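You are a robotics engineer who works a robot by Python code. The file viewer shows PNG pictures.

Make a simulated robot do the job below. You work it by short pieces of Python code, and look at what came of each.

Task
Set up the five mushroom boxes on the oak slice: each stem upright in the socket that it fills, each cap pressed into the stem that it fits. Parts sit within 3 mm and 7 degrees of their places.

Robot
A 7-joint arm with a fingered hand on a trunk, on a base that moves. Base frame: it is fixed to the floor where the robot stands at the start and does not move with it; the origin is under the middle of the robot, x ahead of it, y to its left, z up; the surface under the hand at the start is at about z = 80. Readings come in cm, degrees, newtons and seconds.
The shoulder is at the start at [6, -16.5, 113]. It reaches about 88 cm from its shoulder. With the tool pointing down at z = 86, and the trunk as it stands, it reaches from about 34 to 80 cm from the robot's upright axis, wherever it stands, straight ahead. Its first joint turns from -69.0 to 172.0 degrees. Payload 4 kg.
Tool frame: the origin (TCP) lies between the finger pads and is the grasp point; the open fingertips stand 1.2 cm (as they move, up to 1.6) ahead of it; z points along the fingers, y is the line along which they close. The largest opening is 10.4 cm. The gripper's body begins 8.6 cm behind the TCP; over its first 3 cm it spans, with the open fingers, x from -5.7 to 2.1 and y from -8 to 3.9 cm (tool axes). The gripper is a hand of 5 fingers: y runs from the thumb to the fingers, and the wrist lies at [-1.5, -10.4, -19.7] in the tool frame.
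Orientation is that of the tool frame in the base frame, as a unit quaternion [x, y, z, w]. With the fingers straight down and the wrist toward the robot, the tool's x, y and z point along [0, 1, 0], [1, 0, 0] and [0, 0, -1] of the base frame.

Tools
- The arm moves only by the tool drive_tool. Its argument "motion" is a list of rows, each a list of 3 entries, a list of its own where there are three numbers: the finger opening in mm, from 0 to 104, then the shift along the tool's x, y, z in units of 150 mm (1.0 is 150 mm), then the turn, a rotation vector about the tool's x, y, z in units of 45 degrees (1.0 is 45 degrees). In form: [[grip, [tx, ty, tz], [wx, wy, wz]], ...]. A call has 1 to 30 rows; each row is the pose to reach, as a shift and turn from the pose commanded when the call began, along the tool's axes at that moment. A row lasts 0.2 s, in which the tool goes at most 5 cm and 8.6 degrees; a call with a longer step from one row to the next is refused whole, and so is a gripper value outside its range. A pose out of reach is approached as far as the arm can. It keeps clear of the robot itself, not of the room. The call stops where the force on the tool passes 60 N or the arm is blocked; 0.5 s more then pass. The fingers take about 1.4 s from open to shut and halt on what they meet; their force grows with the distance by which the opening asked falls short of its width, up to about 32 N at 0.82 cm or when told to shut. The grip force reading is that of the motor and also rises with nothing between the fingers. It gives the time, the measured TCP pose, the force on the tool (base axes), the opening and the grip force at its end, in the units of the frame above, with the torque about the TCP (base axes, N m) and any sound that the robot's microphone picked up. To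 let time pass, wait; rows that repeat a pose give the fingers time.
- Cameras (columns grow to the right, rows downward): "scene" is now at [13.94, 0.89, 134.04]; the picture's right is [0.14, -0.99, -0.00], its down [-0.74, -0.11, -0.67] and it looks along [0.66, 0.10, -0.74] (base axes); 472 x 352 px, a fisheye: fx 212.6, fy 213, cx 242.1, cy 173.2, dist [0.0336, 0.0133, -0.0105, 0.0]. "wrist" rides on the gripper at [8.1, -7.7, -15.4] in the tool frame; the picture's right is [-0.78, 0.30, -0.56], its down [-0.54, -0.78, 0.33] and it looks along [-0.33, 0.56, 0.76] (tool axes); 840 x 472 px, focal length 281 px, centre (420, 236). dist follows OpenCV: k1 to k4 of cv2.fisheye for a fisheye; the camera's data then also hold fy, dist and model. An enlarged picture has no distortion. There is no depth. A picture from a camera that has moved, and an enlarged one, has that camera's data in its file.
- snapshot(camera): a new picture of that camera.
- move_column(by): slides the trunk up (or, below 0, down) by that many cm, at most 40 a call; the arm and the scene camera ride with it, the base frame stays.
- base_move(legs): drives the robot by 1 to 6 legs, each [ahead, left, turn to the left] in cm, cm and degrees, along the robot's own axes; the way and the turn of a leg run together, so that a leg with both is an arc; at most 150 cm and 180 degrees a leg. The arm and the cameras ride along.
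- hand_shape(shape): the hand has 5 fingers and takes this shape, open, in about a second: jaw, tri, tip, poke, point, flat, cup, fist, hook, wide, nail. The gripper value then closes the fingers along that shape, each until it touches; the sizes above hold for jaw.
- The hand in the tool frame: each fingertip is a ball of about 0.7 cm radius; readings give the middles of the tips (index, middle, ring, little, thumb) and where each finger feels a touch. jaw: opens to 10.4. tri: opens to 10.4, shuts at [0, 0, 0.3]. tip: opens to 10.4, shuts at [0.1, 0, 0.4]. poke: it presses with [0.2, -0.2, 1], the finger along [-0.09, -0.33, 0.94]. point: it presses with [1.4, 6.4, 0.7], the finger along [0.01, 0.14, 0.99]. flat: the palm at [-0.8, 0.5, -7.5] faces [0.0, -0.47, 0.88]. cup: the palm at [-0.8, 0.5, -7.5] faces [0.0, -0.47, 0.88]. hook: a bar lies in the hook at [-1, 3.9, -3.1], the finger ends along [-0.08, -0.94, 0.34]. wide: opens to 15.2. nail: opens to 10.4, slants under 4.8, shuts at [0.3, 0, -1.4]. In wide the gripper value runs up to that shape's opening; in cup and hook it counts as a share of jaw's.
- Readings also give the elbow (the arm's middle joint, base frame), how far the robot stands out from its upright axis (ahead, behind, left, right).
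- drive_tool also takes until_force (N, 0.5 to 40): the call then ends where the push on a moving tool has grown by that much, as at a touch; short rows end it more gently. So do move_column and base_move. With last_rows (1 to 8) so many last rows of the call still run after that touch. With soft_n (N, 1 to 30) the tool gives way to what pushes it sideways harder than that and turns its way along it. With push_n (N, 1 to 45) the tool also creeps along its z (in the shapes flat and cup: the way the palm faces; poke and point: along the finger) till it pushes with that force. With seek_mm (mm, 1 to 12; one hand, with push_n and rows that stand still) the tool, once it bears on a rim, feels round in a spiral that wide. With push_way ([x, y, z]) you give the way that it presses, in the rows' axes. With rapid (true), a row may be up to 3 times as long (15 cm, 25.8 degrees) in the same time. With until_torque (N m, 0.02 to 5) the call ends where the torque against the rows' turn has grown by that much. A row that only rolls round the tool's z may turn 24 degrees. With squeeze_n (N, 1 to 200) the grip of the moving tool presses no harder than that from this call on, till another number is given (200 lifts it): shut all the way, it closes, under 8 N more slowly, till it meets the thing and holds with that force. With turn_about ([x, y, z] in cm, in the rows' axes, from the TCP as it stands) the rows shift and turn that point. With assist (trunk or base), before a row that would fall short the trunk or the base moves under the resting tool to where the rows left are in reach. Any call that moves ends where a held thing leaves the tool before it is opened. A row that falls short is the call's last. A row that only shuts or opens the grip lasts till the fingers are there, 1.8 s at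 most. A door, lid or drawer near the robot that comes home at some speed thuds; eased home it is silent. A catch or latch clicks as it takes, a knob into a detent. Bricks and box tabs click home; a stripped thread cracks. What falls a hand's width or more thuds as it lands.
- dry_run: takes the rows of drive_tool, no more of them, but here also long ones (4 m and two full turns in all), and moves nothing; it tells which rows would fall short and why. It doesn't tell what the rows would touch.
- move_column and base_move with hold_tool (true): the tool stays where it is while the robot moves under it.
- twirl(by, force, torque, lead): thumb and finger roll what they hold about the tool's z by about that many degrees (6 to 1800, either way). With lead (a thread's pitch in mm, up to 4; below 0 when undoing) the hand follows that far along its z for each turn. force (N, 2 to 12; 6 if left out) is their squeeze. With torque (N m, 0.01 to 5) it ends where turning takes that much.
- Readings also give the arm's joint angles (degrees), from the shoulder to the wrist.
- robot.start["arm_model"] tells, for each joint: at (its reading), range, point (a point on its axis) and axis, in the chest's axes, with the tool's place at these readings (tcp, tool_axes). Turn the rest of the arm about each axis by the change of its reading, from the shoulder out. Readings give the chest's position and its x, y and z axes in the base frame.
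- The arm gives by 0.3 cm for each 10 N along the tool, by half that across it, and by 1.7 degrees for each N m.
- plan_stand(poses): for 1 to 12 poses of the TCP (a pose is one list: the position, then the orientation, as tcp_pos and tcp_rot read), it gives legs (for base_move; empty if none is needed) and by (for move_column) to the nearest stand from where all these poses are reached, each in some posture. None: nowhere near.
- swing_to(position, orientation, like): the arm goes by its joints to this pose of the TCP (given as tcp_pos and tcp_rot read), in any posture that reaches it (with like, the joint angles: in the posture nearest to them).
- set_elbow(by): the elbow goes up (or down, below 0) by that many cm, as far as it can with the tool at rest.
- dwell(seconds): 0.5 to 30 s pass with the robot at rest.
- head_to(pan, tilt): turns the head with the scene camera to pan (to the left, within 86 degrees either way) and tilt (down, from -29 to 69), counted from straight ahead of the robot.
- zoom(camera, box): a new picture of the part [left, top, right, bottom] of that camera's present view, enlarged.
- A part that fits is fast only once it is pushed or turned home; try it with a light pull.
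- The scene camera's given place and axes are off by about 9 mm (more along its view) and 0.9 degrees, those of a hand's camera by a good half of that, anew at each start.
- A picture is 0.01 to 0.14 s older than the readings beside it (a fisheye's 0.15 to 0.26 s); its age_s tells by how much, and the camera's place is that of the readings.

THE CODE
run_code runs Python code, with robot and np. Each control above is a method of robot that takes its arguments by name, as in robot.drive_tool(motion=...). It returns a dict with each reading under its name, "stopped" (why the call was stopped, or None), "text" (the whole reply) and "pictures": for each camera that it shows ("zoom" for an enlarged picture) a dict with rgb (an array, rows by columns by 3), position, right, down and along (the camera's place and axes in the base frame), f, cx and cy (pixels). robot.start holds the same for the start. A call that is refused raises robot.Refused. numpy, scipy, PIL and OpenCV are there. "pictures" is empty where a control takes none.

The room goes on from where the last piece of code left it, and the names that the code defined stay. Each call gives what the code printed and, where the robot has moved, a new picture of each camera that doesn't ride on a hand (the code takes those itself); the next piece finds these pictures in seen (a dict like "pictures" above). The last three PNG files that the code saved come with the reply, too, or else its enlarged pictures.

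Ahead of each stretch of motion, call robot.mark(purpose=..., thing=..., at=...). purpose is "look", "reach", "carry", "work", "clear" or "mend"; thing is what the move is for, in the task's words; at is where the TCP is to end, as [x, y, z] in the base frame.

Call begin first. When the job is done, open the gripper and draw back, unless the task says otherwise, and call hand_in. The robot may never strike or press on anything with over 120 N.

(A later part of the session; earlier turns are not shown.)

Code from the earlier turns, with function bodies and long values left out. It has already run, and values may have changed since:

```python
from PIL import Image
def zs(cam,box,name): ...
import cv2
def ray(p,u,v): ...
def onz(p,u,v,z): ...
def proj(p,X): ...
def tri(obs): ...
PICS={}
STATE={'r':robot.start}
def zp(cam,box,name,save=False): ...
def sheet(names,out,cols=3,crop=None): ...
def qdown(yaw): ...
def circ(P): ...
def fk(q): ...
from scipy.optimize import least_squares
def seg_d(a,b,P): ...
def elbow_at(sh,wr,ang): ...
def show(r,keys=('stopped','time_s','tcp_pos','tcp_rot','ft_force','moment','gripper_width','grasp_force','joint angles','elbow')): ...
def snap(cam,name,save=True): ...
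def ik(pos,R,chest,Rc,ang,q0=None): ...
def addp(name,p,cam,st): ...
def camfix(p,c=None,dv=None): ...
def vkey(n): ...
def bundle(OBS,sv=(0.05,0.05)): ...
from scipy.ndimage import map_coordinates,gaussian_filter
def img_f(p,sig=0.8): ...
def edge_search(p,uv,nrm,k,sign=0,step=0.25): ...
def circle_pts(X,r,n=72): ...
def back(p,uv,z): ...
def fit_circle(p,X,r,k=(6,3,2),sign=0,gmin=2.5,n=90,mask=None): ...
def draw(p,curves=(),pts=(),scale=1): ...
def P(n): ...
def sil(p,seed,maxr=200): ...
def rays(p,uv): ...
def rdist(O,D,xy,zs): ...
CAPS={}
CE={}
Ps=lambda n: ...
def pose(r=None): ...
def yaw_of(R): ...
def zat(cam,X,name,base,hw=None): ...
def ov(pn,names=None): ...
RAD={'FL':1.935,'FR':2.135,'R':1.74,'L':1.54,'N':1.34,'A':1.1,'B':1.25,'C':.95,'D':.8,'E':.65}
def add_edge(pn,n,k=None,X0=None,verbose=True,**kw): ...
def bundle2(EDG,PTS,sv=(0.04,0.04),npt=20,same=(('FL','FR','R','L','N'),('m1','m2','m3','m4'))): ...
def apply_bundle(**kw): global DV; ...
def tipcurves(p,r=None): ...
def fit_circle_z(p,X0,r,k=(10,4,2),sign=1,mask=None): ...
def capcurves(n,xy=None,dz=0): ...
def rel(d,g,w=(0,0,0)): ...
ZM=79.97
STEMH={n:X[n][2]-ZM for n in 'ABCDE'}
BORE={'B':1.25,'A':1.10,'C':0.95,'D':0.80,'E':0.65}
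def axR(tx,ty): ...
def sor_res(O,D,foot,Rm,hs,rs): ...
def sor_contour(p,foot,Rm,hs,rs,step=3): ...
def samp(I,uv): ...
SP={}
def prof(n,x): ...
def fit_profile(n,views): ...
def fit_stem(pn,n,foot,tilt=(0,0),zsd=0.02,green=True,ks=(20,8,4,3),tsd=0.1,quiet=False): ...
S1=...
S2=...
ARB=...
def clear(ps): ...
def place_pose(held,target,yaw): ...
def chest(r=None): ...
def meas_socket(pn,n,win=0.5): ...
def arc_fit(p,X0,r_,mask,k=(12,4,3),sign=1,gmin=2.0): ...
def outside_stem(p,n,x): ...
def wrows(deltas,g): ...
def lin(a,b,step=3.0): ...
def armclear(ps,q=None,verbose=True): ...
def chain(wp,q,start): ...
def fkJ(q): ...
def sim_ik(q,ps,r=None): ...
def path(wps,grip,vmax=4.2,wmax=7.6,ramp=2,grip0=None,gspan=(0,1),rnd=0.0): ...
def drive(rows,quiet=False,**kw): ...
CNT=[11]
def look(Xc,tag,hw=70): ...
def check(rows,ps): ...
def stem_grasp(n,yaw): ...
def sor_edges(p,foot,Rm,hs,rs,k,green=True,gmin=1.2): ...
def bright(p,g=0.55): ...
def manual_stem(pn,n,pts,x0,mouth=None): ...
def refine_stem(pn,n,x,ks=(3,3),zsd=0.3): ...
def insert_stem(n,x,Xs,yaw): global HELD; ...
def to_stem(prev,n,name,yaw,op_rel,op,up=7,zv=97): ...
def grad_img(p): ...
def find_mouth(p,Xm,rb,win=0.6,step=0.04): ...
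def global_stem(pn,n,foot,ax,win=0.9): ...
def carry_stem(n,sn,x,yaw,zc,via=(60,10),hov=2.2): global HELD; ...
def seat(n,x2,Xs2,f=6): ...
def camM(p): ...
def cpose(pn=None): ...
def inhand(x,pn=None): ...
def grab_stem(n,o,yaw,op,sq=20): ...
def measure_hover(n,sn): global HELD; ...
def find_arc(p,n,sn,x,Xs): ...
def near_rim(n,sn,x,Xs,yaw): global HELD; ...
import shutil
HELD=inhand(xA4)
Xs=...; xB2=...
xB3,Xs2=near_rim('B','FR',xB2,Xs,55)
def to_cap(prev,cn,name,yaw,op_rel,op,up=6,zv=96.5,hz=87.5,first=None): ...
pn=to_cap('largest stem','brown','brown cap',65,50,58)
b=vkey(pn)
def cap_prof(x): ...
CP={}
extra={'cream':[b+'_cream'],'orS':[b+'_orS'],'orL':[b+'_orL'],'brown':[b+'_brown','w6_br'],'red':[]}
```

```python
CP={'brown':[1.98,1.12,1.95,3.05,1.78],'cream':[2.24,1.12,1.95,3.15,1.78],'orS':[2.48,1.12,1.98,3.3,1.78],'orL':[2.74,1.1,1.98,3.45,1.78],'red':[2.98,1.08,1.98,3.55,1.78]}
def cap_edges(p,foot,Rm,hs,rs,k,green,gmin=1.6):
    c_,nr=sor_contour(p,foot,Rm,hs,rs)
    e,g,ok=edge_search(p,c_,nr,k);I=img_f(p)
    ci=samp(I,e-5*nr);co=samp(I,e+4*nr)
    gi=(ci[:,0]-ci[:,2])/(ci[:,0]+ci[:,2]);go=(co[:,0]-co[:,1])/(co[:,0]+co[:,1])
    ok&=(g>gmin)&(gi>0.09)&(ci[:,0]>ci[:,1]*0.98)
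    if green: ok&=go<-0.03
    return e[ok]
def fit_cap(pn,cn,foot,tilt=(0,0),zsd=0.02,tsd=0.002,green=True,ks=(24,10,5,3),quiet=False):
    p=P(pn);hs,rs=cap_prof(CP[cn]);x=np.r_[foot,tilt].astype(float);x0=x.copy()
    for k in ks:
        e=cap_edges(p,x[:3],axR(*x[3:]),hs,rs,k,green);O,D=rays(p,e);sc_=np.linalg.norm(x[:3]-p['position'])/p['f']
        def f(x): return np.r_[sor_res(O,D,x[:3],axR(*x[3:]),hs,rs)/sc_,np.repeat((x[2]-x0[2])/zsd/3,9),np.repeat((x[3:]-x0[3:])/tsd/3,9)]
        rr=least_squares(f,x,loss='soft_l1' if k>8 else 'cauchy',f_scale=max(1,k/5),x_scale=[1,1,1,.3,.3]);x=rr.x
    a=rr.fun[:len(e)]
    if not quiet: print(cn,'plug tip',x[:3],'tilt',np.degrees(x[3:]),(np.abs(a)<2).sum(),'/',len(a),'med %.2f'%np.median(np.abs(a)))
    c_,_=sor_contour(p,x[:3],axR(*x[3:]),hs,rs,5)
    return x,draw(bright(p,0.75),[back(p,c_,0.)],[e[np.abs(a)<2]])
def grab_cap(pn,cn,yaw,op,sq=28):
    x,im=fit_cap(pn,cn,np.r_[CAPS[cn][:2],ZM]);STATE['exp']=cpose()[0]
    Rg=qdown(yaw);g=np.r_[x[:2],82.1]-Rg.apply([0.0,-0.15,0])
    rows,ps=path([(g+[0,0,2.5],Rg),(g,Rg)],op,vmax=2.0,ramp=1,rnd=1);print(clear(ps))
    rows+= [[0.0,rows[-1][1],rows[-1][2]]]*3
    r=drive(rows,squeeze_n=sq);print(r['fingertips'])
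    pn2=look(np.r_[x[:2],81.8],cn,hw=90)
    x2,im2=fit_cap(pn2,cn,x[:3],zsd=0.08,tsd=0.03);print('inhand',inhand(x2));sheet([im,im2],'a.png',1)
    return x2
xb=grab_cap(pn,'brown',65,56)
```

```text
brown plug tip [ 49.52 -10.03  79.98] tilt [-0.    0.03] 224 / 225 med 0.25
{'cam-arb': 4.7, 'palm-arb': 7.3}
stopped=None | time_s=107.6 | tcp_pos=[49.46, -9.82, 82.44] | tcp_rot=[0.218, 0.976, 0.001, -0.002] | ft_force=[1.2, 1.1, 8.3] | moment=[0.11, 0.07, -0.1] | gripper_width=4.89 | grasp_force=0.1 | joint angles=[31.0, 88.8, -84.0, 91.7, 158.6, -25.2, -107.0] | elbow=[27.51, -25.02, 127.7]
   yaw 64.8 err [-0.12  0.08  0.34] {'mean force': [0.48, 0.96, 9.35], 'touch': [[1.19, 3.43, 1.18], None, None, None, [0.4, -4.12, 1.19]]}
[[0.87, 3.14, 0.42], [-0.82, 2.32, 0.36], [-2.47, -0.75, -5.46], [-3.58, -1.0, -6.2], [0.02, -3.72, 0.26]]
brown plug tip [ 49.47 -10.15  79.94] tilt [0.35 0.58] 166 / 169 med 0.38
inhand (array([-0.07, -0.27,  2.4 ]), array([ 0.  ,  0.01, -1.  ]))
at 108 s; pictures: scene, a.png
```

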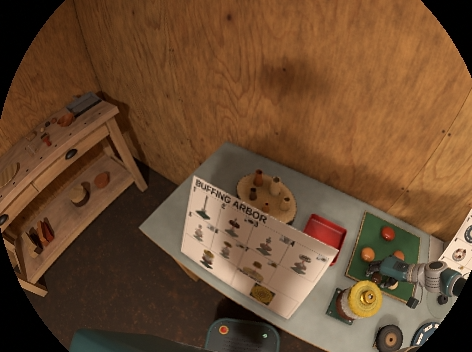

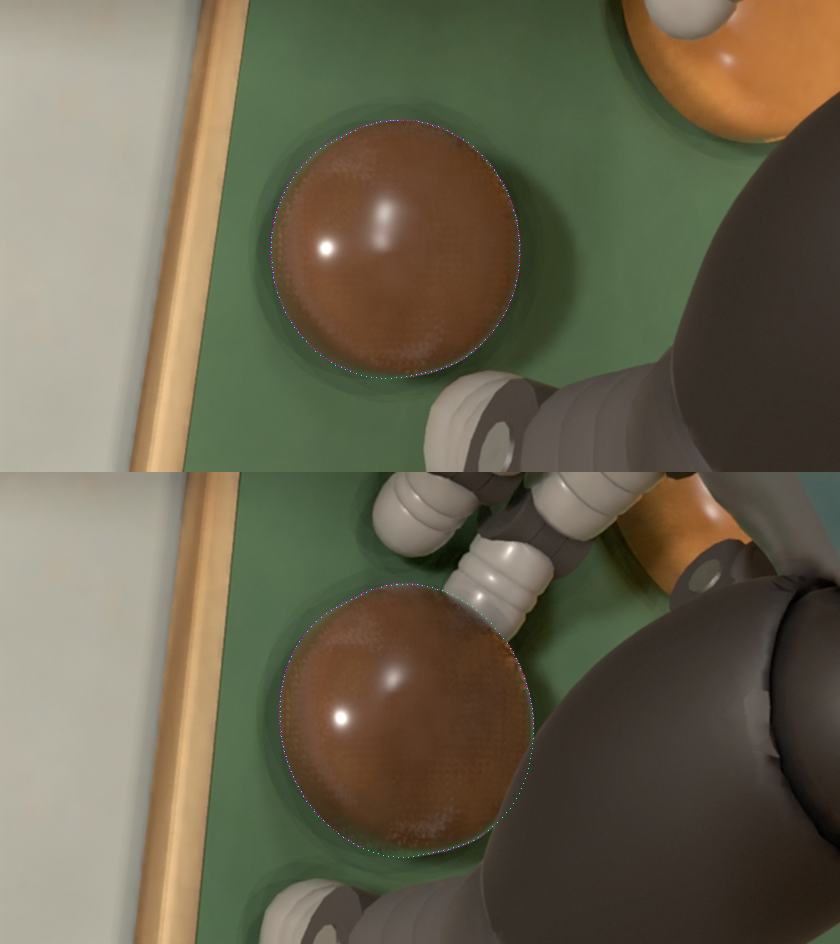

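```python
robot.mark(purpose='mend',thing='brown cap',at=[49.45,-9.92,83.1])
d=[-0.03,-0.1,-1.0];STATE['exp']=np.array([49.5,-9.85,82.12])
r=drive([rel(np.array(d)*0.7,54),rel(d,54),rel(d,0),rel(d,0),rel(d,0)],squeeze_n=28);print(r['fingertips'])
pn2=look(np.r_[xb[:2],81.8],'brown',hw=90)
xb,im2=fit_cap(pn2,'brown',xb[:3],zsd=0.08,tsd=0.03);print('inhand',inhand(xb),cpose()[0])
b='s%d'%CNT[0];snap('scene',b,False);zat('scene',np.r_[xb[:2],82],b+'_c',b,hw=25)
sheet([im2,b+'_c'],'a.png',1)
```

```text
stopped=None | time_s=110.0 | tcp_pos=[49.33, -9.92, 83.01] | tcp_rot=[0.217, 0.976, 0.0, -0.001] | ft_force=[0.2, 0.4, -0.2] | moment=[-0.02, -0.02, 0.02] | gripper_width=2.99 | grasp_force=28.7 | joint angles=[31.0, 90.0, -83.7, 93.1, 157.3, -25.0, -105.6] | elbow=[27.3, -25.33, 128.27]
   yaw 64.9 err [-0.16  0.04 -0.11] {'mean force': [0.02, -0.05, 0.0], 'touch': [[0.71, 1.88, 0.37], [-0.71, 2.03, 0.33], None, None, [-0.14, -1.89, 0.24]]}
[[0.87, 2.2, 0.37], [-0.91, 2.43, 0.45], [-2.5, -0.75, -6.0], [-3.59, -0.82, -6.63], [-0.03, -2.35, 0.24]]
brown plug tip [49.64 -9.9  79.97] tilt [0.67 1.73] 121 / 121 med 0.25
inhand (array([-0.17,  0.03,  2.93]), array([ 0.  ,  0.03, -1.  ])) [49.47 -9.85 82.91]
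at 110 s; pictures: scene, a.png
```

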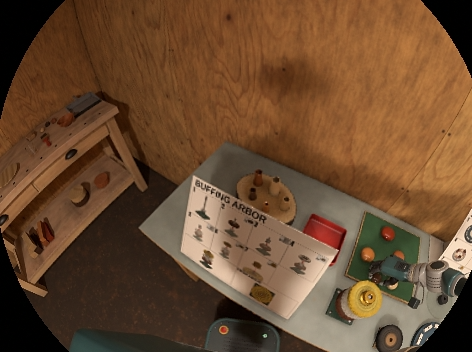

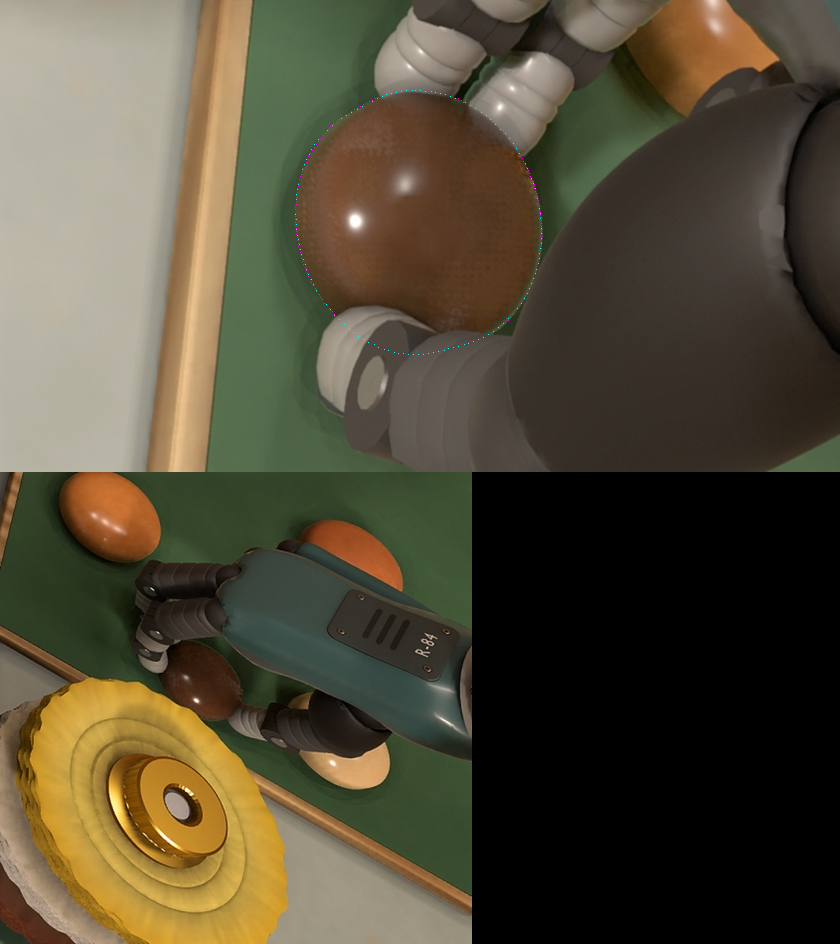

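```python
for O_ in (S1,S2,ARB): O_[:,2]+=1.2
SOCK={'E':'N','D':'L','C':'R','A':'FL','B':'FR'}
MOUTH={'E':np.array([58.52,36.28,82.22+STEMH['E']]),'D':np.array([61.42,42.68,82.22+STEMH['D']]),'C':np.array([62.48,30.25,82.22+STEMH['C']]),'A':np.array([68.98,43.85,82.22+STEMH['A']]),'B':np.array([67.47,36.3,82.22+STEMH['B']])}
def carry_cap(cn,n,x,yaw,h,via,zv,level=0.0):
    global HELD
    ft,ax=inhand(x);c_=ft+ax*1.55;ax=np.array([ax[0]*level,ax[1]*level,-1]);ax/=np.linalg.norm(ax);HELD=(c_-ax*1.55,ax)
    tp,Rp=place_pose(HELD,MOUTH[n]+[0,0,h],yaw);t,R=pose()
    rows,ps=path([(t+[0,0,8],R),([*via,zv],qdown((yaw+yaw_of(R))/2)),(tp+[0,-5,max(0.8,zv-tp[2])],Rp),(tp,Rp)],0,rnd=3)
    return rows,ps,tp
rows,ps,tp=carry_cap('brown','E',xb,95,4.5,(59,10),97.5)
if check(rows,ps):
    robot.mark(purpose='carry',thing='brown cap',at=[float(v) for v in tp-[0,0,5.5]])
    r=drive(rows);print(r['fingertips'])
    pn=look(MOUTH['E']+[0,0,2],'cap',hw=90);t,R=cpose();ft=t+R.apply(HELD[0]);print('pred',ft)
    xb2,im=fit_cap(pn,'brown',ft,R.apply(HELD[1])[:2],zsd=0.05,tsd=0.03,green=False,ks=(8,4,3));print(inhand(xb2))
    p=P(pn);o=find_mouth(p,MOUTH['E'],BORE['E']);print('mouth',o[0],2*o[1],len(o[2]))
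    q=dict(p);q['rgb']=im
    b='s%d'%CNT[0];snap('scene',b,False);zat('scene',ft,b+'_c',b,hw=25)
    sheet([draw(q,[circle_pts(o[0],o[1])]),bright(PICS[b+'_c'],0.7)['rgb']],'a.png',1)
```

```text
axis-sign 12.5 axis-arb 17.3 elbow [ 45.  -2. 115.] q [ 58.  33. -68.  85.  84. -60. -37.] margin 9.0 {'cam-sign': 4.7, 'cam-arb': 5.3, 'palm-arb': 7.3}
   16 rows; every row is in reach
stopped=None | time_s=113.8 | tcp_pos=[58.25, 36.22, 94.7] | tcp_rot=[-0.042, 0.999, -0.001, 0.002] | ft_force=[0.0, 0.1, -0.3] | moment=[0.0, 0.0, 0.02] | gripper_width=2.91 | grasp_force=28.0 | joint angles=[58.5, 34.2, -69.2, 87.0, 84.0, -58.5, -34.8] | elbow=[45.56, -2.52, 115.31]
   yaw 94.8 err [-0.11  0.03 -0.01] {'touch': [[0.7, 1.95, 0.39], [-0.71, 2.01, 0.26], None, None, [-0.11, -1.92, 0.34]]}
[[0.87, 2.2, 0.37], [-0.91, 2.43, 0.45], [-2.56, -0.55, -6.57], [-3.67, -0.56, -7.11], [-0.03, -2.35, 0.24]]
pred [58.41 36.38 91.93]
brown plug tip [58.49 36.39 91.78] tilt [-0.55  2.03] 159 / 173 med 0.67
(array([-0.24,  0.08,  3.09]), array([ 0.  ,  0.04, -1.  ]))
mouth [58.51 36.2  87.28] 1.2984765382736771 87
at 114 s; pictures: scene, a.png
```

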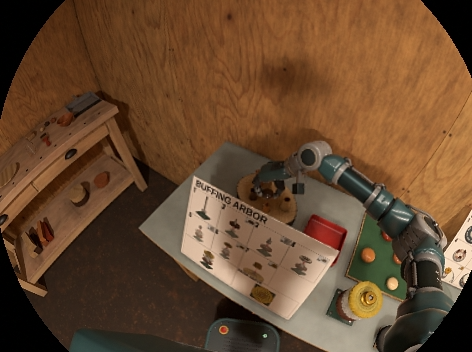

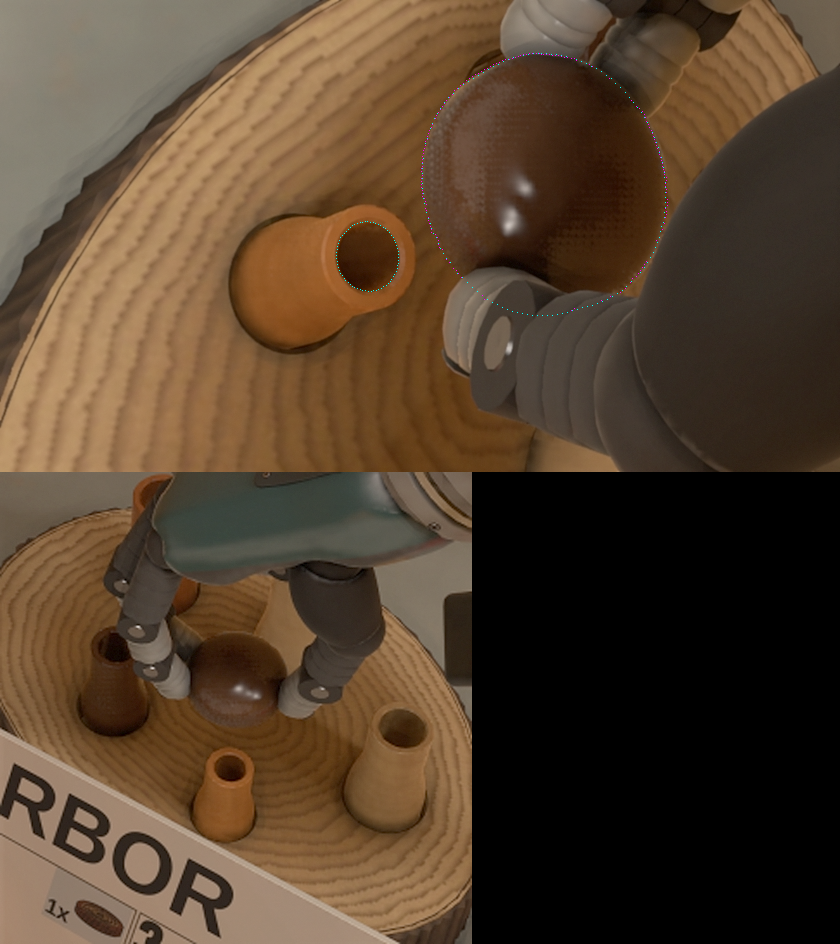

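```python
def rim_arc(p,n,C0,win=0.45):
    """outer edge of the socket's dark gap round a seated stem, on the side toward the camera"""
    r_=RAD[SOCK[n]]+0.13;I=img_f(p).sum(2);a=circle_pts([0,0,0],1,120);g=np.arange(-win,win+.01,0.03)
    d=(p['position']-C0)[:2];d/=np.linalg.norm(d);a=a[a[:,:2]@d>0.0]
    C=np.array(C0)+np.stack(np.meshgrid(g,g,[0]),-1).reshape(-1,3)
    def v(rr):
        u=proj(p,(C[:,None]+a[None]*rr).reshape(-1,3));return map_coordinates(I,[u[:,1],u[:,0]],order=1,mode='nearest').reshape(len(C),-1)
    s_=np.clip(v(r_+0.05)-v(r_-0.06),-20,60).sum(1);Cb=C[s_.argmax()]
    m=lambda e:((back(p,e,Cb[2])-Cb)[:,:2]@d)>0
    return arc_fit(p,Cb,r_,m,k=(3,3),gmin=1.5)
def ref_stem(pn,n,o):
    p=P(pn);C,cnt=rim_arc(p,n,np.r_[o[0][:2],83.39]);print('rim',C,cnt,'mouth-rim',(o[0]-C)[:2]);return (o[0]-C)
REF=ref_stem(pn,'E',o)
def low_hover(cn,n,held,M,yaw,h=0.45):
    global HELD
    HELD=held;STATE['exp']=cpose()[0];tp,Rp=place_pose(HELD,M+[0,0,h],yaw)
    rows,ps=path([(tp+[0,0,1.2],Rp),(tp,Rp)],0,vmax=1.6,wmax=2.5,ramp=1,rnd=0.8);armclear(ps)
    drive(rows)
    pn=look(M+[0,0,0],'cap',hw=90);p=P(pn);t,R=cpose();ft=t+R.apply(HELD[0]);ax=R.apply(HELD[1])
    x,im=fit_cap(pn,cn,ft,ax[:2],zsd=0.004,tsd=0.002,green=False,ks=(8,4,3));print('rigid',ft)
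    C,cnt=rim_arc(p,n,M-REF);M2=C+REF;print('mouth',M2,cnt,'offset',M2-x[:3])
    b='s%d'%CNT[0];snap('scene',b,False);zat('scene',M,b+'_c',b,hw=25)
    q=dict(p);q['rgb']=im;hs,rs=SP[n];c_,_=sor_contour(p,M2-[0,0,STEMH[n]],np.eye(3),hs[hs>1.2],rs[hs>1.2],6)
    sheet([draw(q,[circle_pts(C,RAD[SOCK[n]]+0.13),back(p,c_,0.)]),bright(PICS[b+'_c'],0.7)['rgb']],'a.png',1)
    return x,M2
ax=np.array([0,0.028,-1]);ax/=np.linalg.norm(ax)
xb3,M2=low_hover('brown','E',(np.array([-0.2,0.06,3.0]),ax),o[0],95)
```

```text
rim [58.63 36.32 83.39] 59 mouth-rim [-0.12 -0.11]
  axis-sign 10.9 axis-arb 15.7 elbow [ 44.  -2. 113.] q [ 54.  33. -69.  82.  86. -54. -41.] margin 56.0 {'cam-sign': 4.0}
stopped=None | time_s=115.0 | tcp_pos=[58.32, 35.8, 90.61] | tcp_rot=[-0.046, 0.999, 0.016, -0.003] | ft_force=[0.4, 0.4, 0.6] | moment=[0.0, 0.01, 0.01] | gripper_width=2.91 | grasp_force=27.9 | joint angles=[54.6, 33.4, -69.7, 82.4, 86.2, -54.1, -42.0] | elbow=[44.32, -2.35, 113.47]
   yaw 95.3 err [-0.   -0.24 -0.12] {'touch': [[0.68, 1.88, 0.43], [-0.73, 2.04, 0.3], None, None, [-0.14, -1.9, 0.33]]}
brown plug tip [58.65 35.94 87.5 ] tilt [ 0.26 -0.13] 160 / 185 med 0.92
rigid [58.65 35.93 87.5 ]
mouth [58.53 35.98 87.28] 59 offset [-0.12  0.04 -0.22]
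at 115 s; pictures: scene, a.png
```

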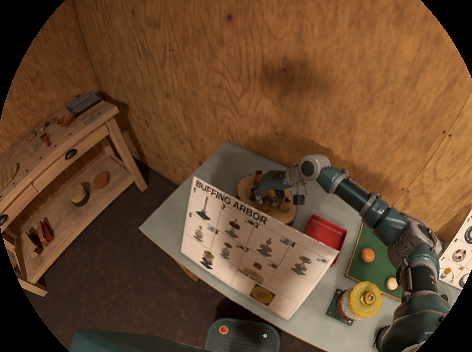

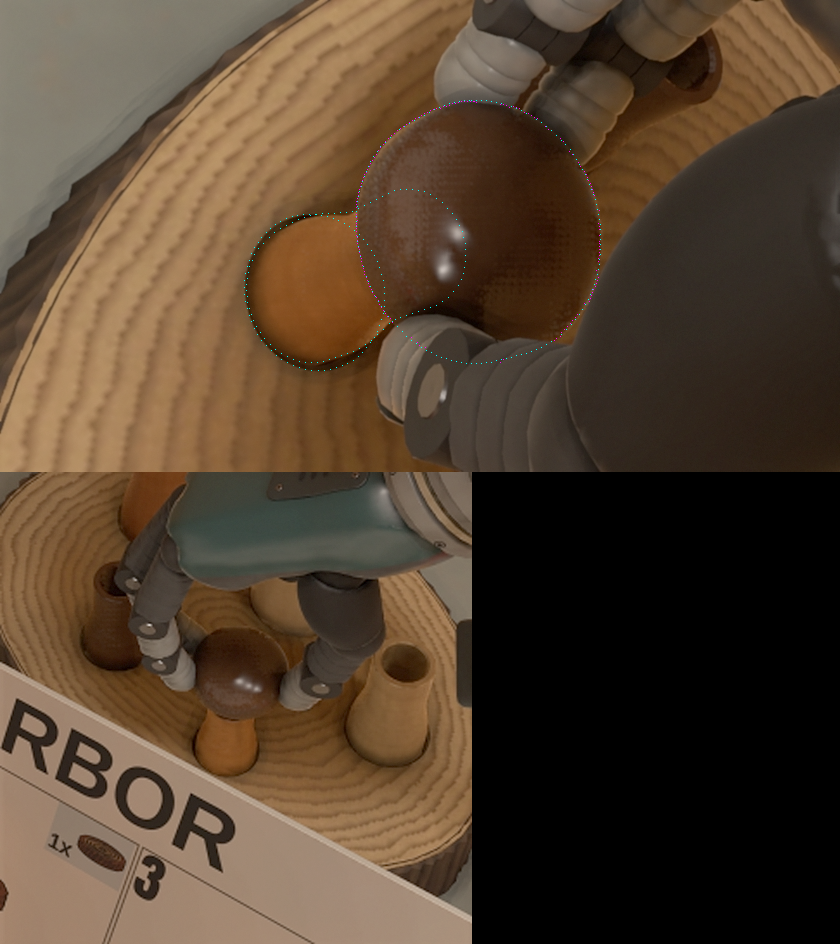

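```python
robot.mark(purpose='work',thing='brown cap',at=[58.2,35.85,89.3])
def capz(tag=''):
    t,R=pose();ft=t+R.apply(HELD[0]);print(tag,'plug tip by tcp reading',ft);return ft
dxy=(M2-xb3[:3])[:2];STATE['exp']=pose()[0]
r=drive(wrows([[*dxy,-z] for z in (0.0,0.2,0.4,0.6,0.8,1.0,1.2,1.4,1.6)],0),until_force=5);capz()
pn=look(M2,'cap',hw=90);p=P(pn);t,R=cpose();ft=t+R.apply(HELD[0]);ax=R.apply(HELD[1])
x,im=fit_cap(pn,'brown',ft,ax[:2],zsd=0.004,tsd=0.002,green=False,ks=(8,4,3));print('rigid',ft)
C,cnt=rim_arc(p,'E',M2-REF);print('mouth',C+REF,cnt,'offset',C+REF-x[:3])
b='s%d'%CNT[0];snap('scene',b,False);zat('scene',M2,b+'_c',b,hw=25)
sheet([im,bright(PICS[b+'_c'],0.7)['rgb']],'a.png',1)
```

```text
stopped=stopped in row 9: the force on the tool changed by as much as was asked; the commanded pose now lies on the row's line, as far along as the tool got | time_s=117.6 | tcp_pos=[58.18, 35.93, 89.25] | tcp_rot=[-0.046, 0.999, 0.016, -0.003] | ft_force=[-0.2, -0.1, 2.3] | moment=[-0.07, -0.03, 0.0] | gripper_width=2.87 | grasp_force=27.8 | joint angles=[53.3, 32.8, -69.9, 81.2, 85.7, -53.0, -42.9] | elbow=[44.26, -1.84, 113.09]
   yaw 95.3 err [-0.02  0.09  0.  ] {'touch': [[0.59, 1.82, 0.39], [-0.83, 2.01, 0.34], None, None, [-0.21, -1.91, 0.33]]}
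 plug tip by tcp reading [58.35 36.1  86.25]
brown plug tip [58.46 36.11 86.17] tilt [ 0.46 -0.01] 157 / 174 med 0.78
rigid [58.37 36.1  86.18]
mouth [58.51 36.07 87.28] 57 offset [ 0.05 -0.04  1.1 ]
at 118 s; pictures: scene, a.png
```

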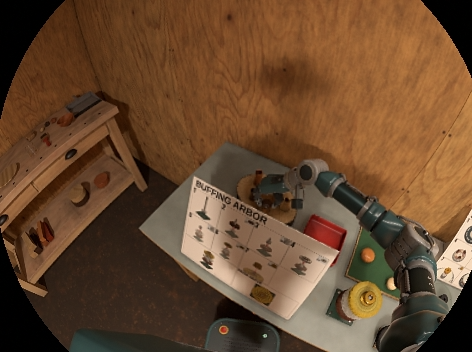

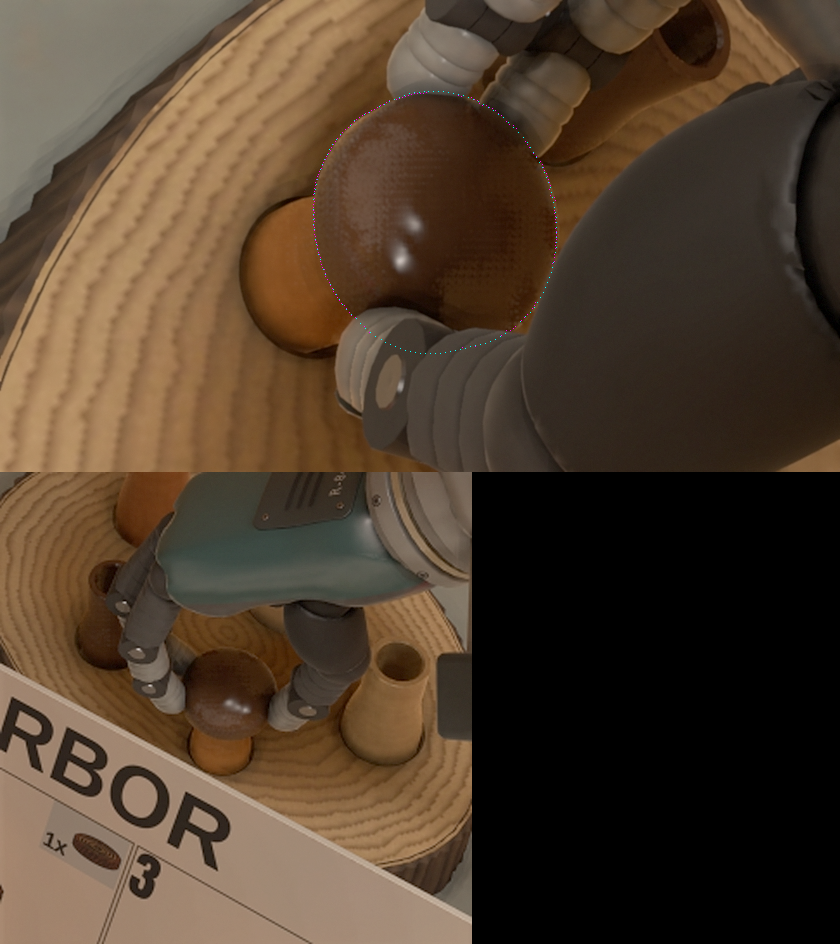

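```python
r=drive(wrows([[0.03,-0.03,-z] for z in (0.15,0.3,0.45,0.6,0.75,0.9,1.05,1.2,1.35)],0),until_force=18);capz();print(r['text'])
def cap_state(cn,n,M):
    pn=look(M,'cap',hw=90);p=P(pn);t,R=cpose();ft=t+R.apply(HELD[0]);ax=R.apply(HELD[1]);print('rigid',ft)
    C,cnt=rim_arc(p,n,M-REF);Mm=C+REF
    x,im=fit_cap(pn,cn,ft,ax[:2],zsd=0.004,tsd=0.002,green=False,ks=(14,6,3))
    # depth if the cap is on the stem's axis
    d=x[:3]+[0,0,1.6]-p['position'];h_=d[:2]/np.linalg.norm(d[:2]);s_=((Mm-x[:3])[:2]@h_)/np.linalg.norm(d[:2]);xa=x[:3]+d*s_
    print('mouth',Mm,cnt,'offset',Mm-x[:3],'on-axis depth %.2f'%(Mm[2]-xa[2]),'across',(Mm-xa)[:2])
    b='s%d'%CNT[0];snap('scene',b,False);zat('scene',M,b+'_c',b,hw=25)
    sheet([im,bright(PICS[b+'_c'],0.7)['rgb']],'a.png',1)
cap_state('brown','E',M2)
```

```text
stopped=stopped in row 9: the force on the tool changed by as much as was asked; the commanded pose now lies on the row's line, as far along as the tool got | time_s=119.9 | tcp_pos=[58.28, 36.0, 89.24] | tcp_rot=[-0.046, 0.999, 0.016, -0.002] | ft_force=[0.0, -0.8, 4.1] | moment=[-0.07, -0.01, 0.0] | gripper_width=2.89 | grasp_force=27.9 | joint angles=[53.2, 32.6, -69.6, 80.8, 85.6, -53.1, -43.2] | elbow=[44.14, -2.01, 113.08]
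   yaw 95.3 err [0.06 0.16 0.  ] {'touch': [[0.76, 1.83, 0.41], [-0.78, 1.89, 0.29], None, None, [-0.07, -1.97, 0.29]], 'heard': 'snap'}
 plug tip by tcp reading [58.46 36.17 86.24]
time_s: 119.9
tcp_pos: [58.28, 36.0, 89.24]
tcp_rot: [-0.046, 0.999, 0.016, -0.002]
ft_force: [0.0, -0.8, 4.1]
moment: [-0.07, -0.01, 0.0]
gripper_width: 2.89
grasp_force: 27.9
shape: tri
fingertips: [[0.97, 2.05, 0.42], [-0.94, 2.25, 0.38], [-2.47, -0.36, -6.54], [-3.67, -0.56, -7.11], [-0.09, -2.35, 0.41]]
touch: [[0.76, 1.83, 0.41], [-0.78, 1.89, 0.29], -, -, [-0.07, -1.97, 0.29]]
joint angles: [53.2, 32.6, -69.6, 80.8, 85.6, -53.1, -43.2]
elbow: [44.14, -2.01, 113.08]
joints allow a turn about the tool's z of: [160.0, -130.0]
trunk travel left (down, up): [-79.7, 11.3]
robot x, y, heading: [5.4, 20.49, 17.8]
stands out: [61.7, 24.0, 24.0, 41.3]
chest position: [5.65, 20.35, 130.15]
chest axes: [[0.9525, 0.3044, -0.0021], [-0.3044, 0.9525, 0.0023], [0.0027, -0.0016, 1.0]]
head pan, tilt: [8.3, 47.9]
heard: snap
stopped in row 9: the force on the tool changed by as much as was asked; the commanded pose now lies on the row's line, as far along as the tool got
rigid [58.37 36.24 86.13]
brown plug tip [58.38 36.25 86.13] tilt [ 1.35 -0.1 ] 174 / 197 med 0.61
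mouth [58.4  36.16 87.28] 59 offset [ 0.01 -0.09  1.15] on-axis depth 1.06 across [ 0.05 -0.04]
at 120 s; pictures: scene, a.png
```

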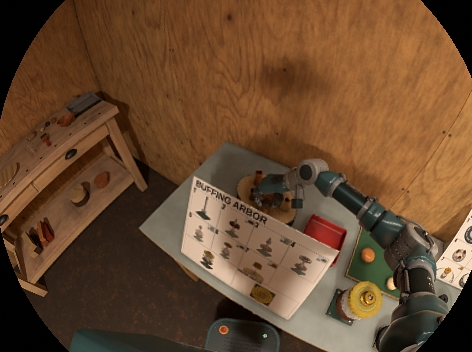

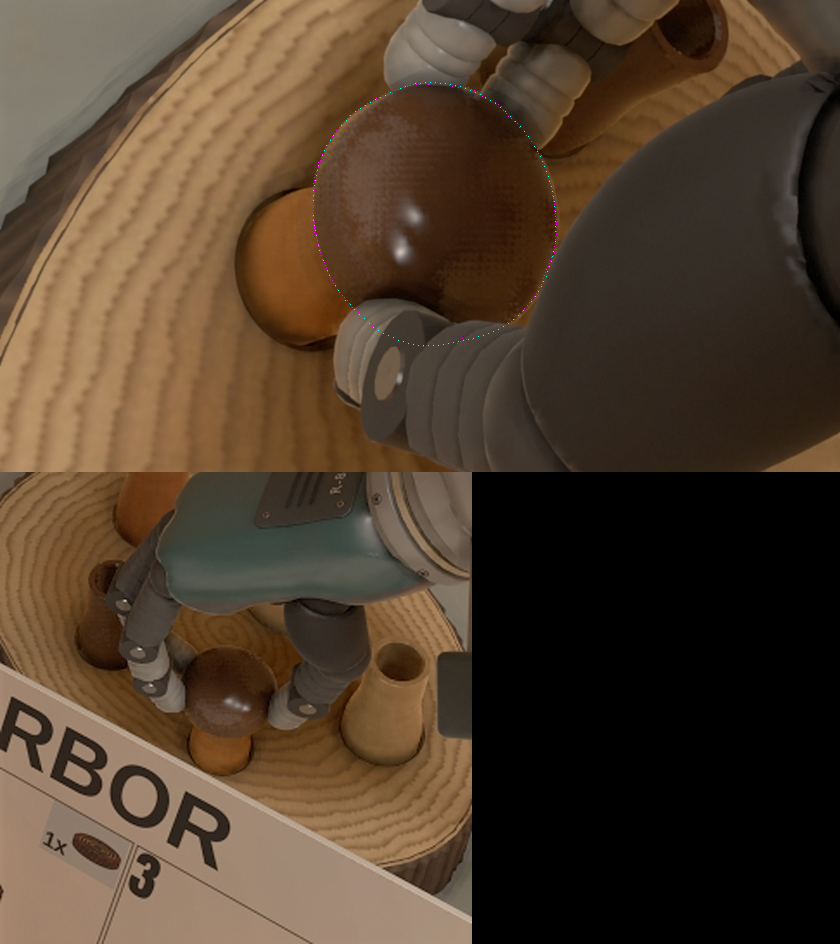

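```python
b0='w%d'%CNT[0];zat('wrist',np.r_[M2[:2],85],b0+'_z',b0,hw=55);s0_='s%d'%CNT[0];zat('scene',np.r_[M2[:2],86],s0_+'_z',s0_,hw=12)
robot.mark(purpose='work',thing='brown cap',at=[58.25,35.95,89.7])
r=drive(wrows([[0,0,z] for z in (0.2,0.4,0.6)],0),until_force=8);capz()
pn=look(np.r_[M2[:2],85],'z',hw=55);b='s%d'%CNT[0];snap('scene',b,False);zat('scene',np.r_[M2[:2],86],b+'_z',b,hw=12)
sheet([bright(PICS[k],0.7)['rgb'] for k in (b0+'_z',s0_+'_z',pn,b+'_z')],'a.png',2)
```

```text
stopped=None | time_s=121.5 | tcp_pos=[58.15, 35.91, 89.68] | tcp_rot=[-0.046, 0.999, 0.017, -0.003] | ft_force=[0.3, 0.4, -0.5] | moment=[0.02, 0.01, -0.02] | gripper_width=2.88 | grasp_force=28.1 | joint angles=[53.4, 33.0, -69.4, 81.7, 85.6, -53.5, -42.7] | elbow=[44.19, -2.12, 113.11]
   yaw 95.3 err [-0.09  0.01 -0.16] {'touch': [[0.71, 1.73, 0.39], [-0.81, 2.01, 0.39], None, None, [-0.1, -1.81, 0.34]]}
 plug tip by tcp reading [58.32 36.09 86.68]
at 122 s; pictures: scene, a.png
```

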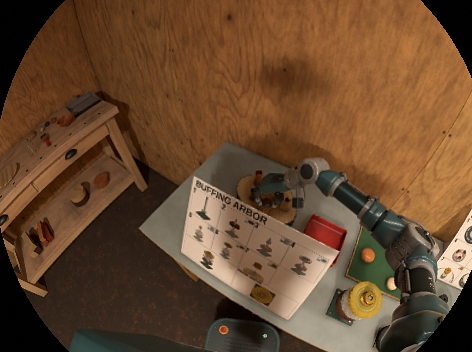

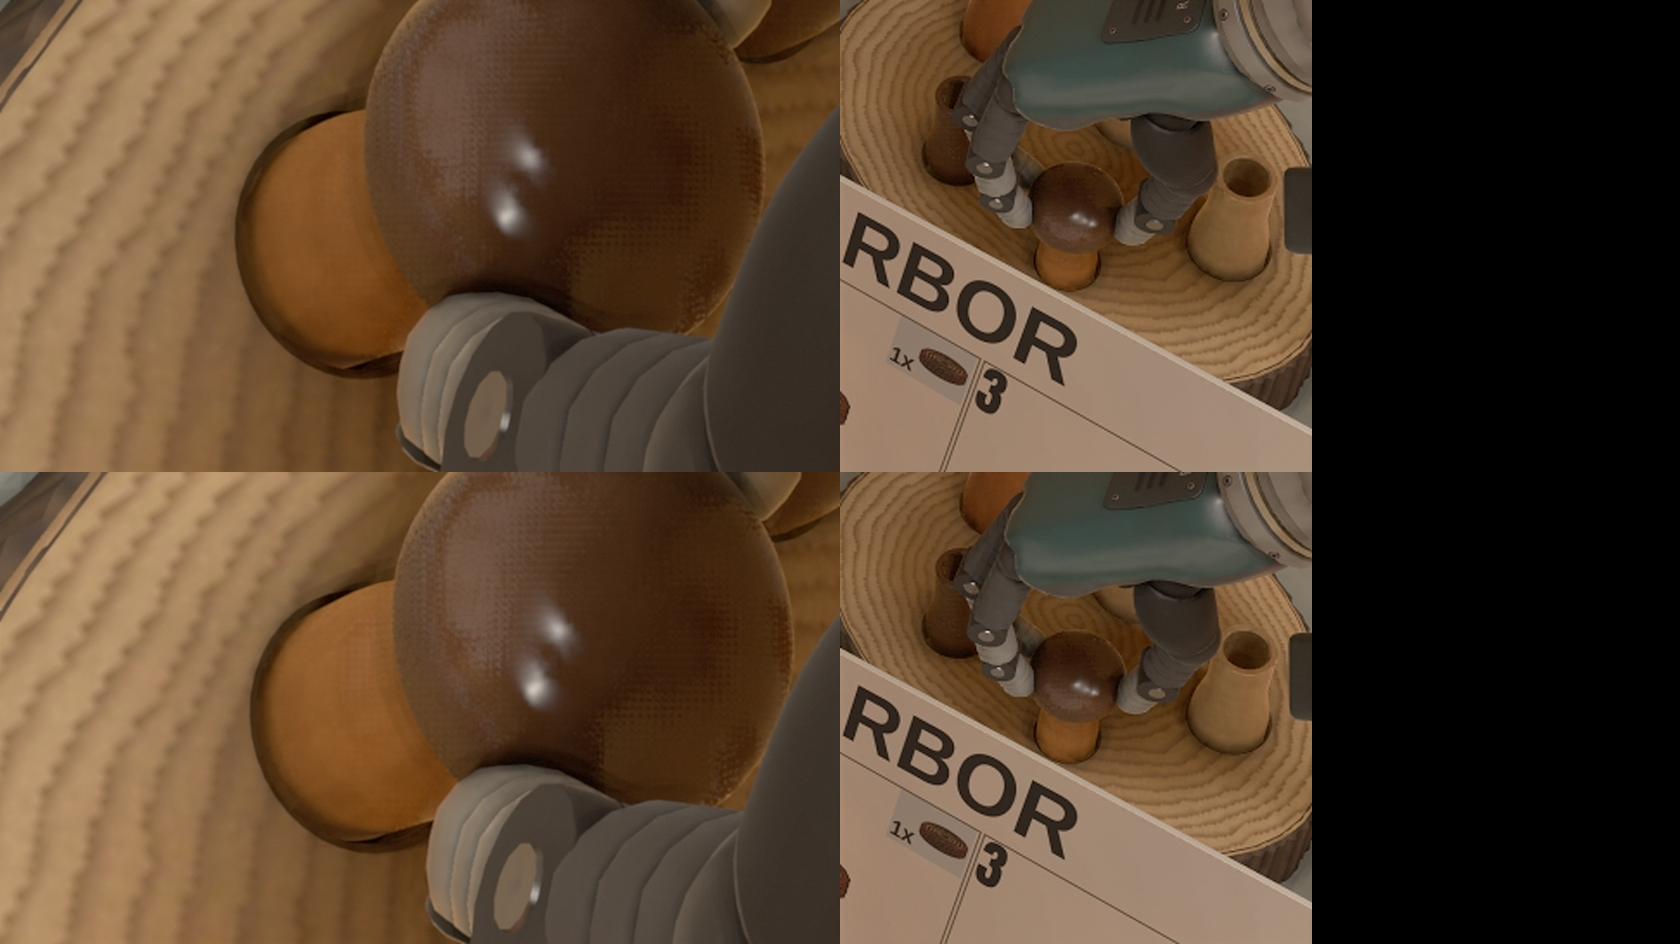

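```python
A_=PICS[b0+'_z']['rgb'].astype(np.float32).mean(2);B_=PICS[pn]['rgb'].astype(np.float32).mean(2)
def shift(box,hp=6):
    a=A_-gaussian_filter(A_,hp);b_=B_-gaussian_filter(B_,hp);a=gaussian_filter(a,1);b_=gaussian_filter(b_,1)
    l,t_,r_,bt=box;m=cv2.matchTemplate(b_[max(t_-12,0):bt+12,l-10:r_+45],a[t_:bt,l:r_],cv2.TM_CCOEFF_NORMED);j=np.unravel_index(m.argmax(),m.shape)
    return (j[1]-10,j[0]-min(12,t_)),round(float(m.max()),2)
print('slice',shift((120,120,220,330)),'rim',shift((228,190,262,290)),'cap',shift((400,60,560,260)),'stem body',shift((275,160,355,300),12),'stem edge',shift((370,335,395,368)))
def crop(I,dx): return np.clip((I[80:400,220+dx:480+dx]-20)*2.6,0,255).astype(np.uint8)
Image.fromarray(np.hstack([crop(A_,0),crop(B_,28)])).resize((1300,800),Image.BICUBIC).save('a.png')
```

```text
slice ((np.int64(16), np.int64(5)), 0.96) rim ((np.int64(15), np.int64(5)), 0.98) cap ((np.int64(28), np.int64(0)), 0.89) stem body ((np.int64(24), np.int64(-6)), 0.65) stem edge ((np.int64(30), np.int64(-2)), 0.92)
at 122 s; pictures: a.png
```

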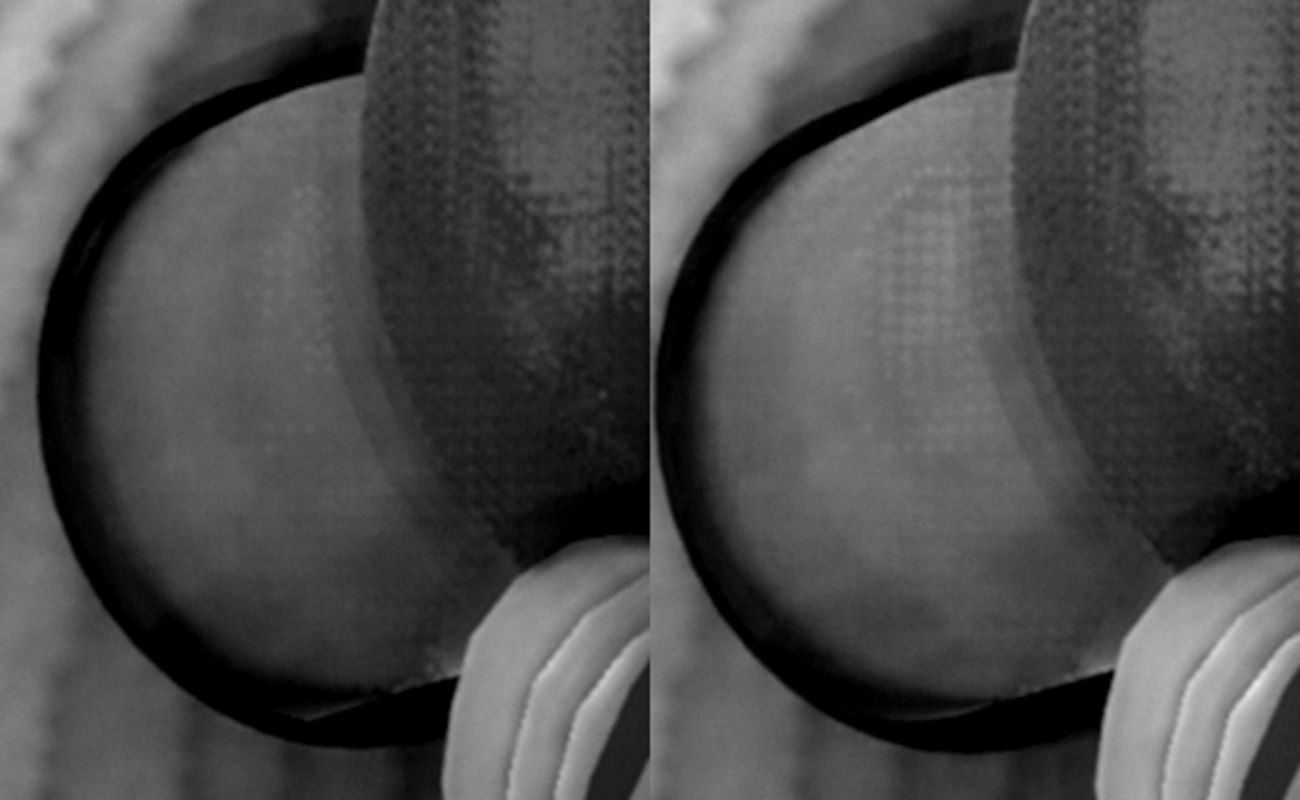

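```python
robot.mark(purpose='carry',thing='smallest mushroom box',at=[58.2,35.93,89.25])
r=drive(wrows([[0.02,-0.03,-z] for z in (0.2,0.4,0.6,0.8,1.0)],0),until_force=5);capz()
if r['stopped']:
    pn=to_cap('brown cap','cream','cream cap',85,52,62,up=7,zv=97.5,hz=88)
    x,im=fit_cap(pn,'cream',np.r_[CAPS['cream'][:2],ZM])
    sheet([im,PICS[vkey(pn)]['rgb'],'s%d_sl'%CNT[0]],'a.png',2)
```

```text
stopped=stopped in row 5: the force on the tool changed by as much as was asked; the commanded pose now lies on the row's line, as far along as the tool got | time_s=123.1 | tcp_pos=[58.21, 35.88, 89.13] | tcp_rot=[-0.046, 0.999, 0.017, -0.002] | ft_force=[0.2, 0.9, 1.9] | moment=[-0.02, 0.03, -0.02] | gripper_width=2.88 | grasp_force=27.7 | joint angles=[52.9, 32.8, -69.2, 81.1, 85.7, -53.2, -43.4] | elbow=[44.14, -2.36, 112.95]
   yaw 95.3 err [-0.02  0.01  0.  ] {'touch': [[0.71, 1.79, 0.35], [-0.82, 2.04, 0.27], None, None, [-0.14, -1.89, 0.32]]}
 plug tip by tcp reading [58.39 36.06 86.13]
  axis-sign 10.9 axis-arb 15.6 elbow [ 27. -26. 130.] q [  28.   92.  -74.   80.  151.  -53. -117.] margin 13.0 {'cam-sign': 4.1}
   17 rows; every row is in reach
stopped=None | time_s=128.5 | tcp_pos=[49.55, -16.98, 88.41] | tcp_rot=[0.044, 0.999, -0.002, 0.0] | ft_force=[0.2, -0.6, -0.3] | moment=[0.0, 0.02, 0.03] | gripper_width=6.15 | grasp_force=0.0 | joint angles=[25.1, 93.5, -71.2, 81.8, 151.4, -52.1, -117.0] | elbow=[26.78, -25.52, 130.66]
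   yaw 85.0 err [-0.21 -0.18  0.4 ] {}
cream plug tip [ 49.72 -16.72  79.92] tilt [0.1 0.1] 259 / 259 med 0.17
at 128 s; pictures: scene, a.png
```

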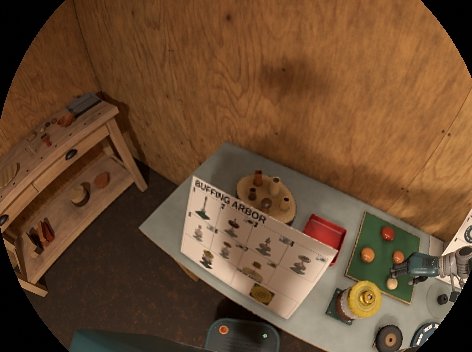

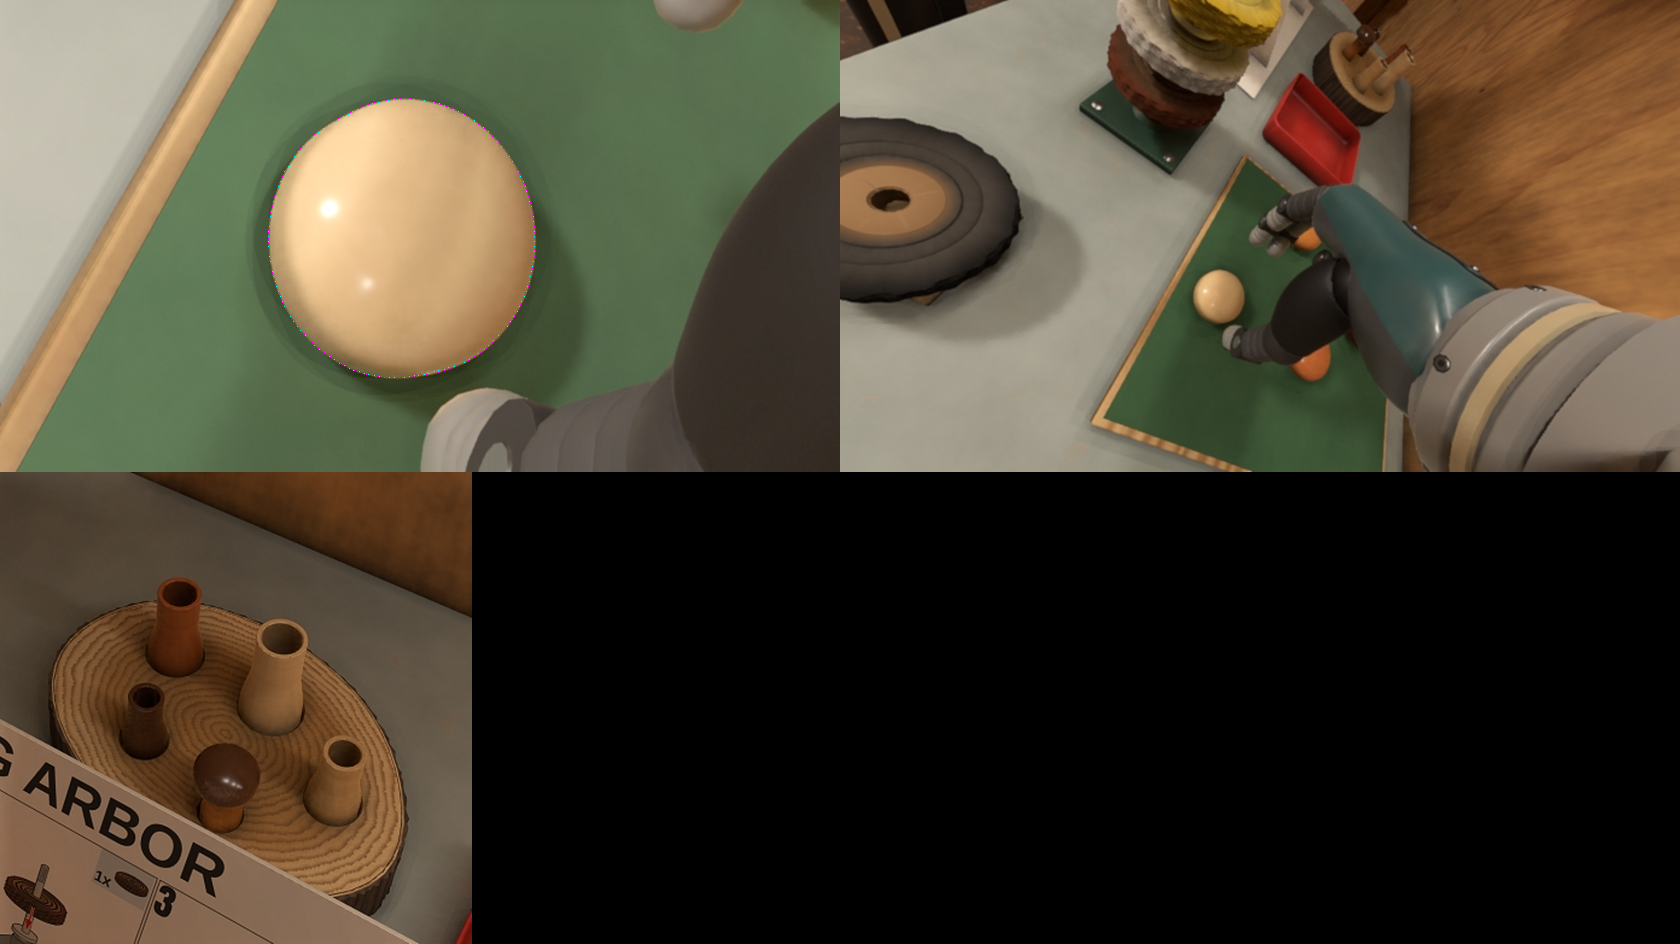

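```python
def grab_cap(pn,cn,yaw,op,sq=28):
    x,im=fit_cap(pn,cn,np.r_[CAPS[cn][:2],ZM]);STATE['exp']=cpose()[0]
    Rg=qdown(yaw);g=np.r_[x[:2],83.0+(x[2]-ZM)*0.5]-Rg.apply([0.0,-0.08,0])
    rows,ps=path([(g+[0,0,2.5],Rg),(g,Rg)],op,vmax=2.0,ramp=1,rnd=1);print(clear(ps))
    rows+= [[0.0,rows[-1][1],rows[-1][2]]]*3
    r=drive(rows,squeeze_n=sq);print(r['fingertips'])
    pn2=look(np.r_[x[:2],81.8],cn,hw=95)
    x2,im2=fit_cap(pn2,cn,np.r_[x[:2],ZM],zsd=0.08,tsd=0.03);print('inhand',inhand(x2));Image.fromarray(im2).save('a.png')
    return x2
xc=grab_cap(pn,'cream',85,62)
```

```text
cream plug tip [ 49.72 -16.72  79.92] tilt [0.1 0.1] 259 / 259 med 0.17
{}
stopped=None | time_s=131.6 | tcp_pos=[49.84, -16.54, 82.77] | tcp_rot=[0.046, 0.999, 0.0, -0.002] | ft_force=[0.9, 0.4, 0.5] | moment=[0.02, 0.03, 0.01] | gripper_width=3.29 | grasp_force=28.5 | joint angles=[23.3, 85.7, -72.1, 74.2, 152.1, -50.9, -120.5] | elbow=[28.3, -24.67, 126.04]
   yaw 84.7 err [ 0.12  0.1  -0.2 ] {'mean force': [-0.07, 0.19, 0.25], 'touch': [[0.8, 2.08, 0.37], [-0.72, 1.97, 0.29], None, None, [-0.06, -2.17, 0.27]]}
[[0.84, 2.58, 0.36], [-0.89, 2.41, 0.25], [-2.43, -0.7, -6.08], [-3.63, -0.76, -6.66], [0.0, -2.72, 0.29]]
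cream plug tip [ 49.73 -16.55  80.  ] tilt [-1.29  0.01] 142 / 142 med 0.17
inhand (array([0.1 , 0.02, 2.91]), array([ 0.03, -0.  , -1.  ]))
at 132 s; pictures: scene, a.png
```

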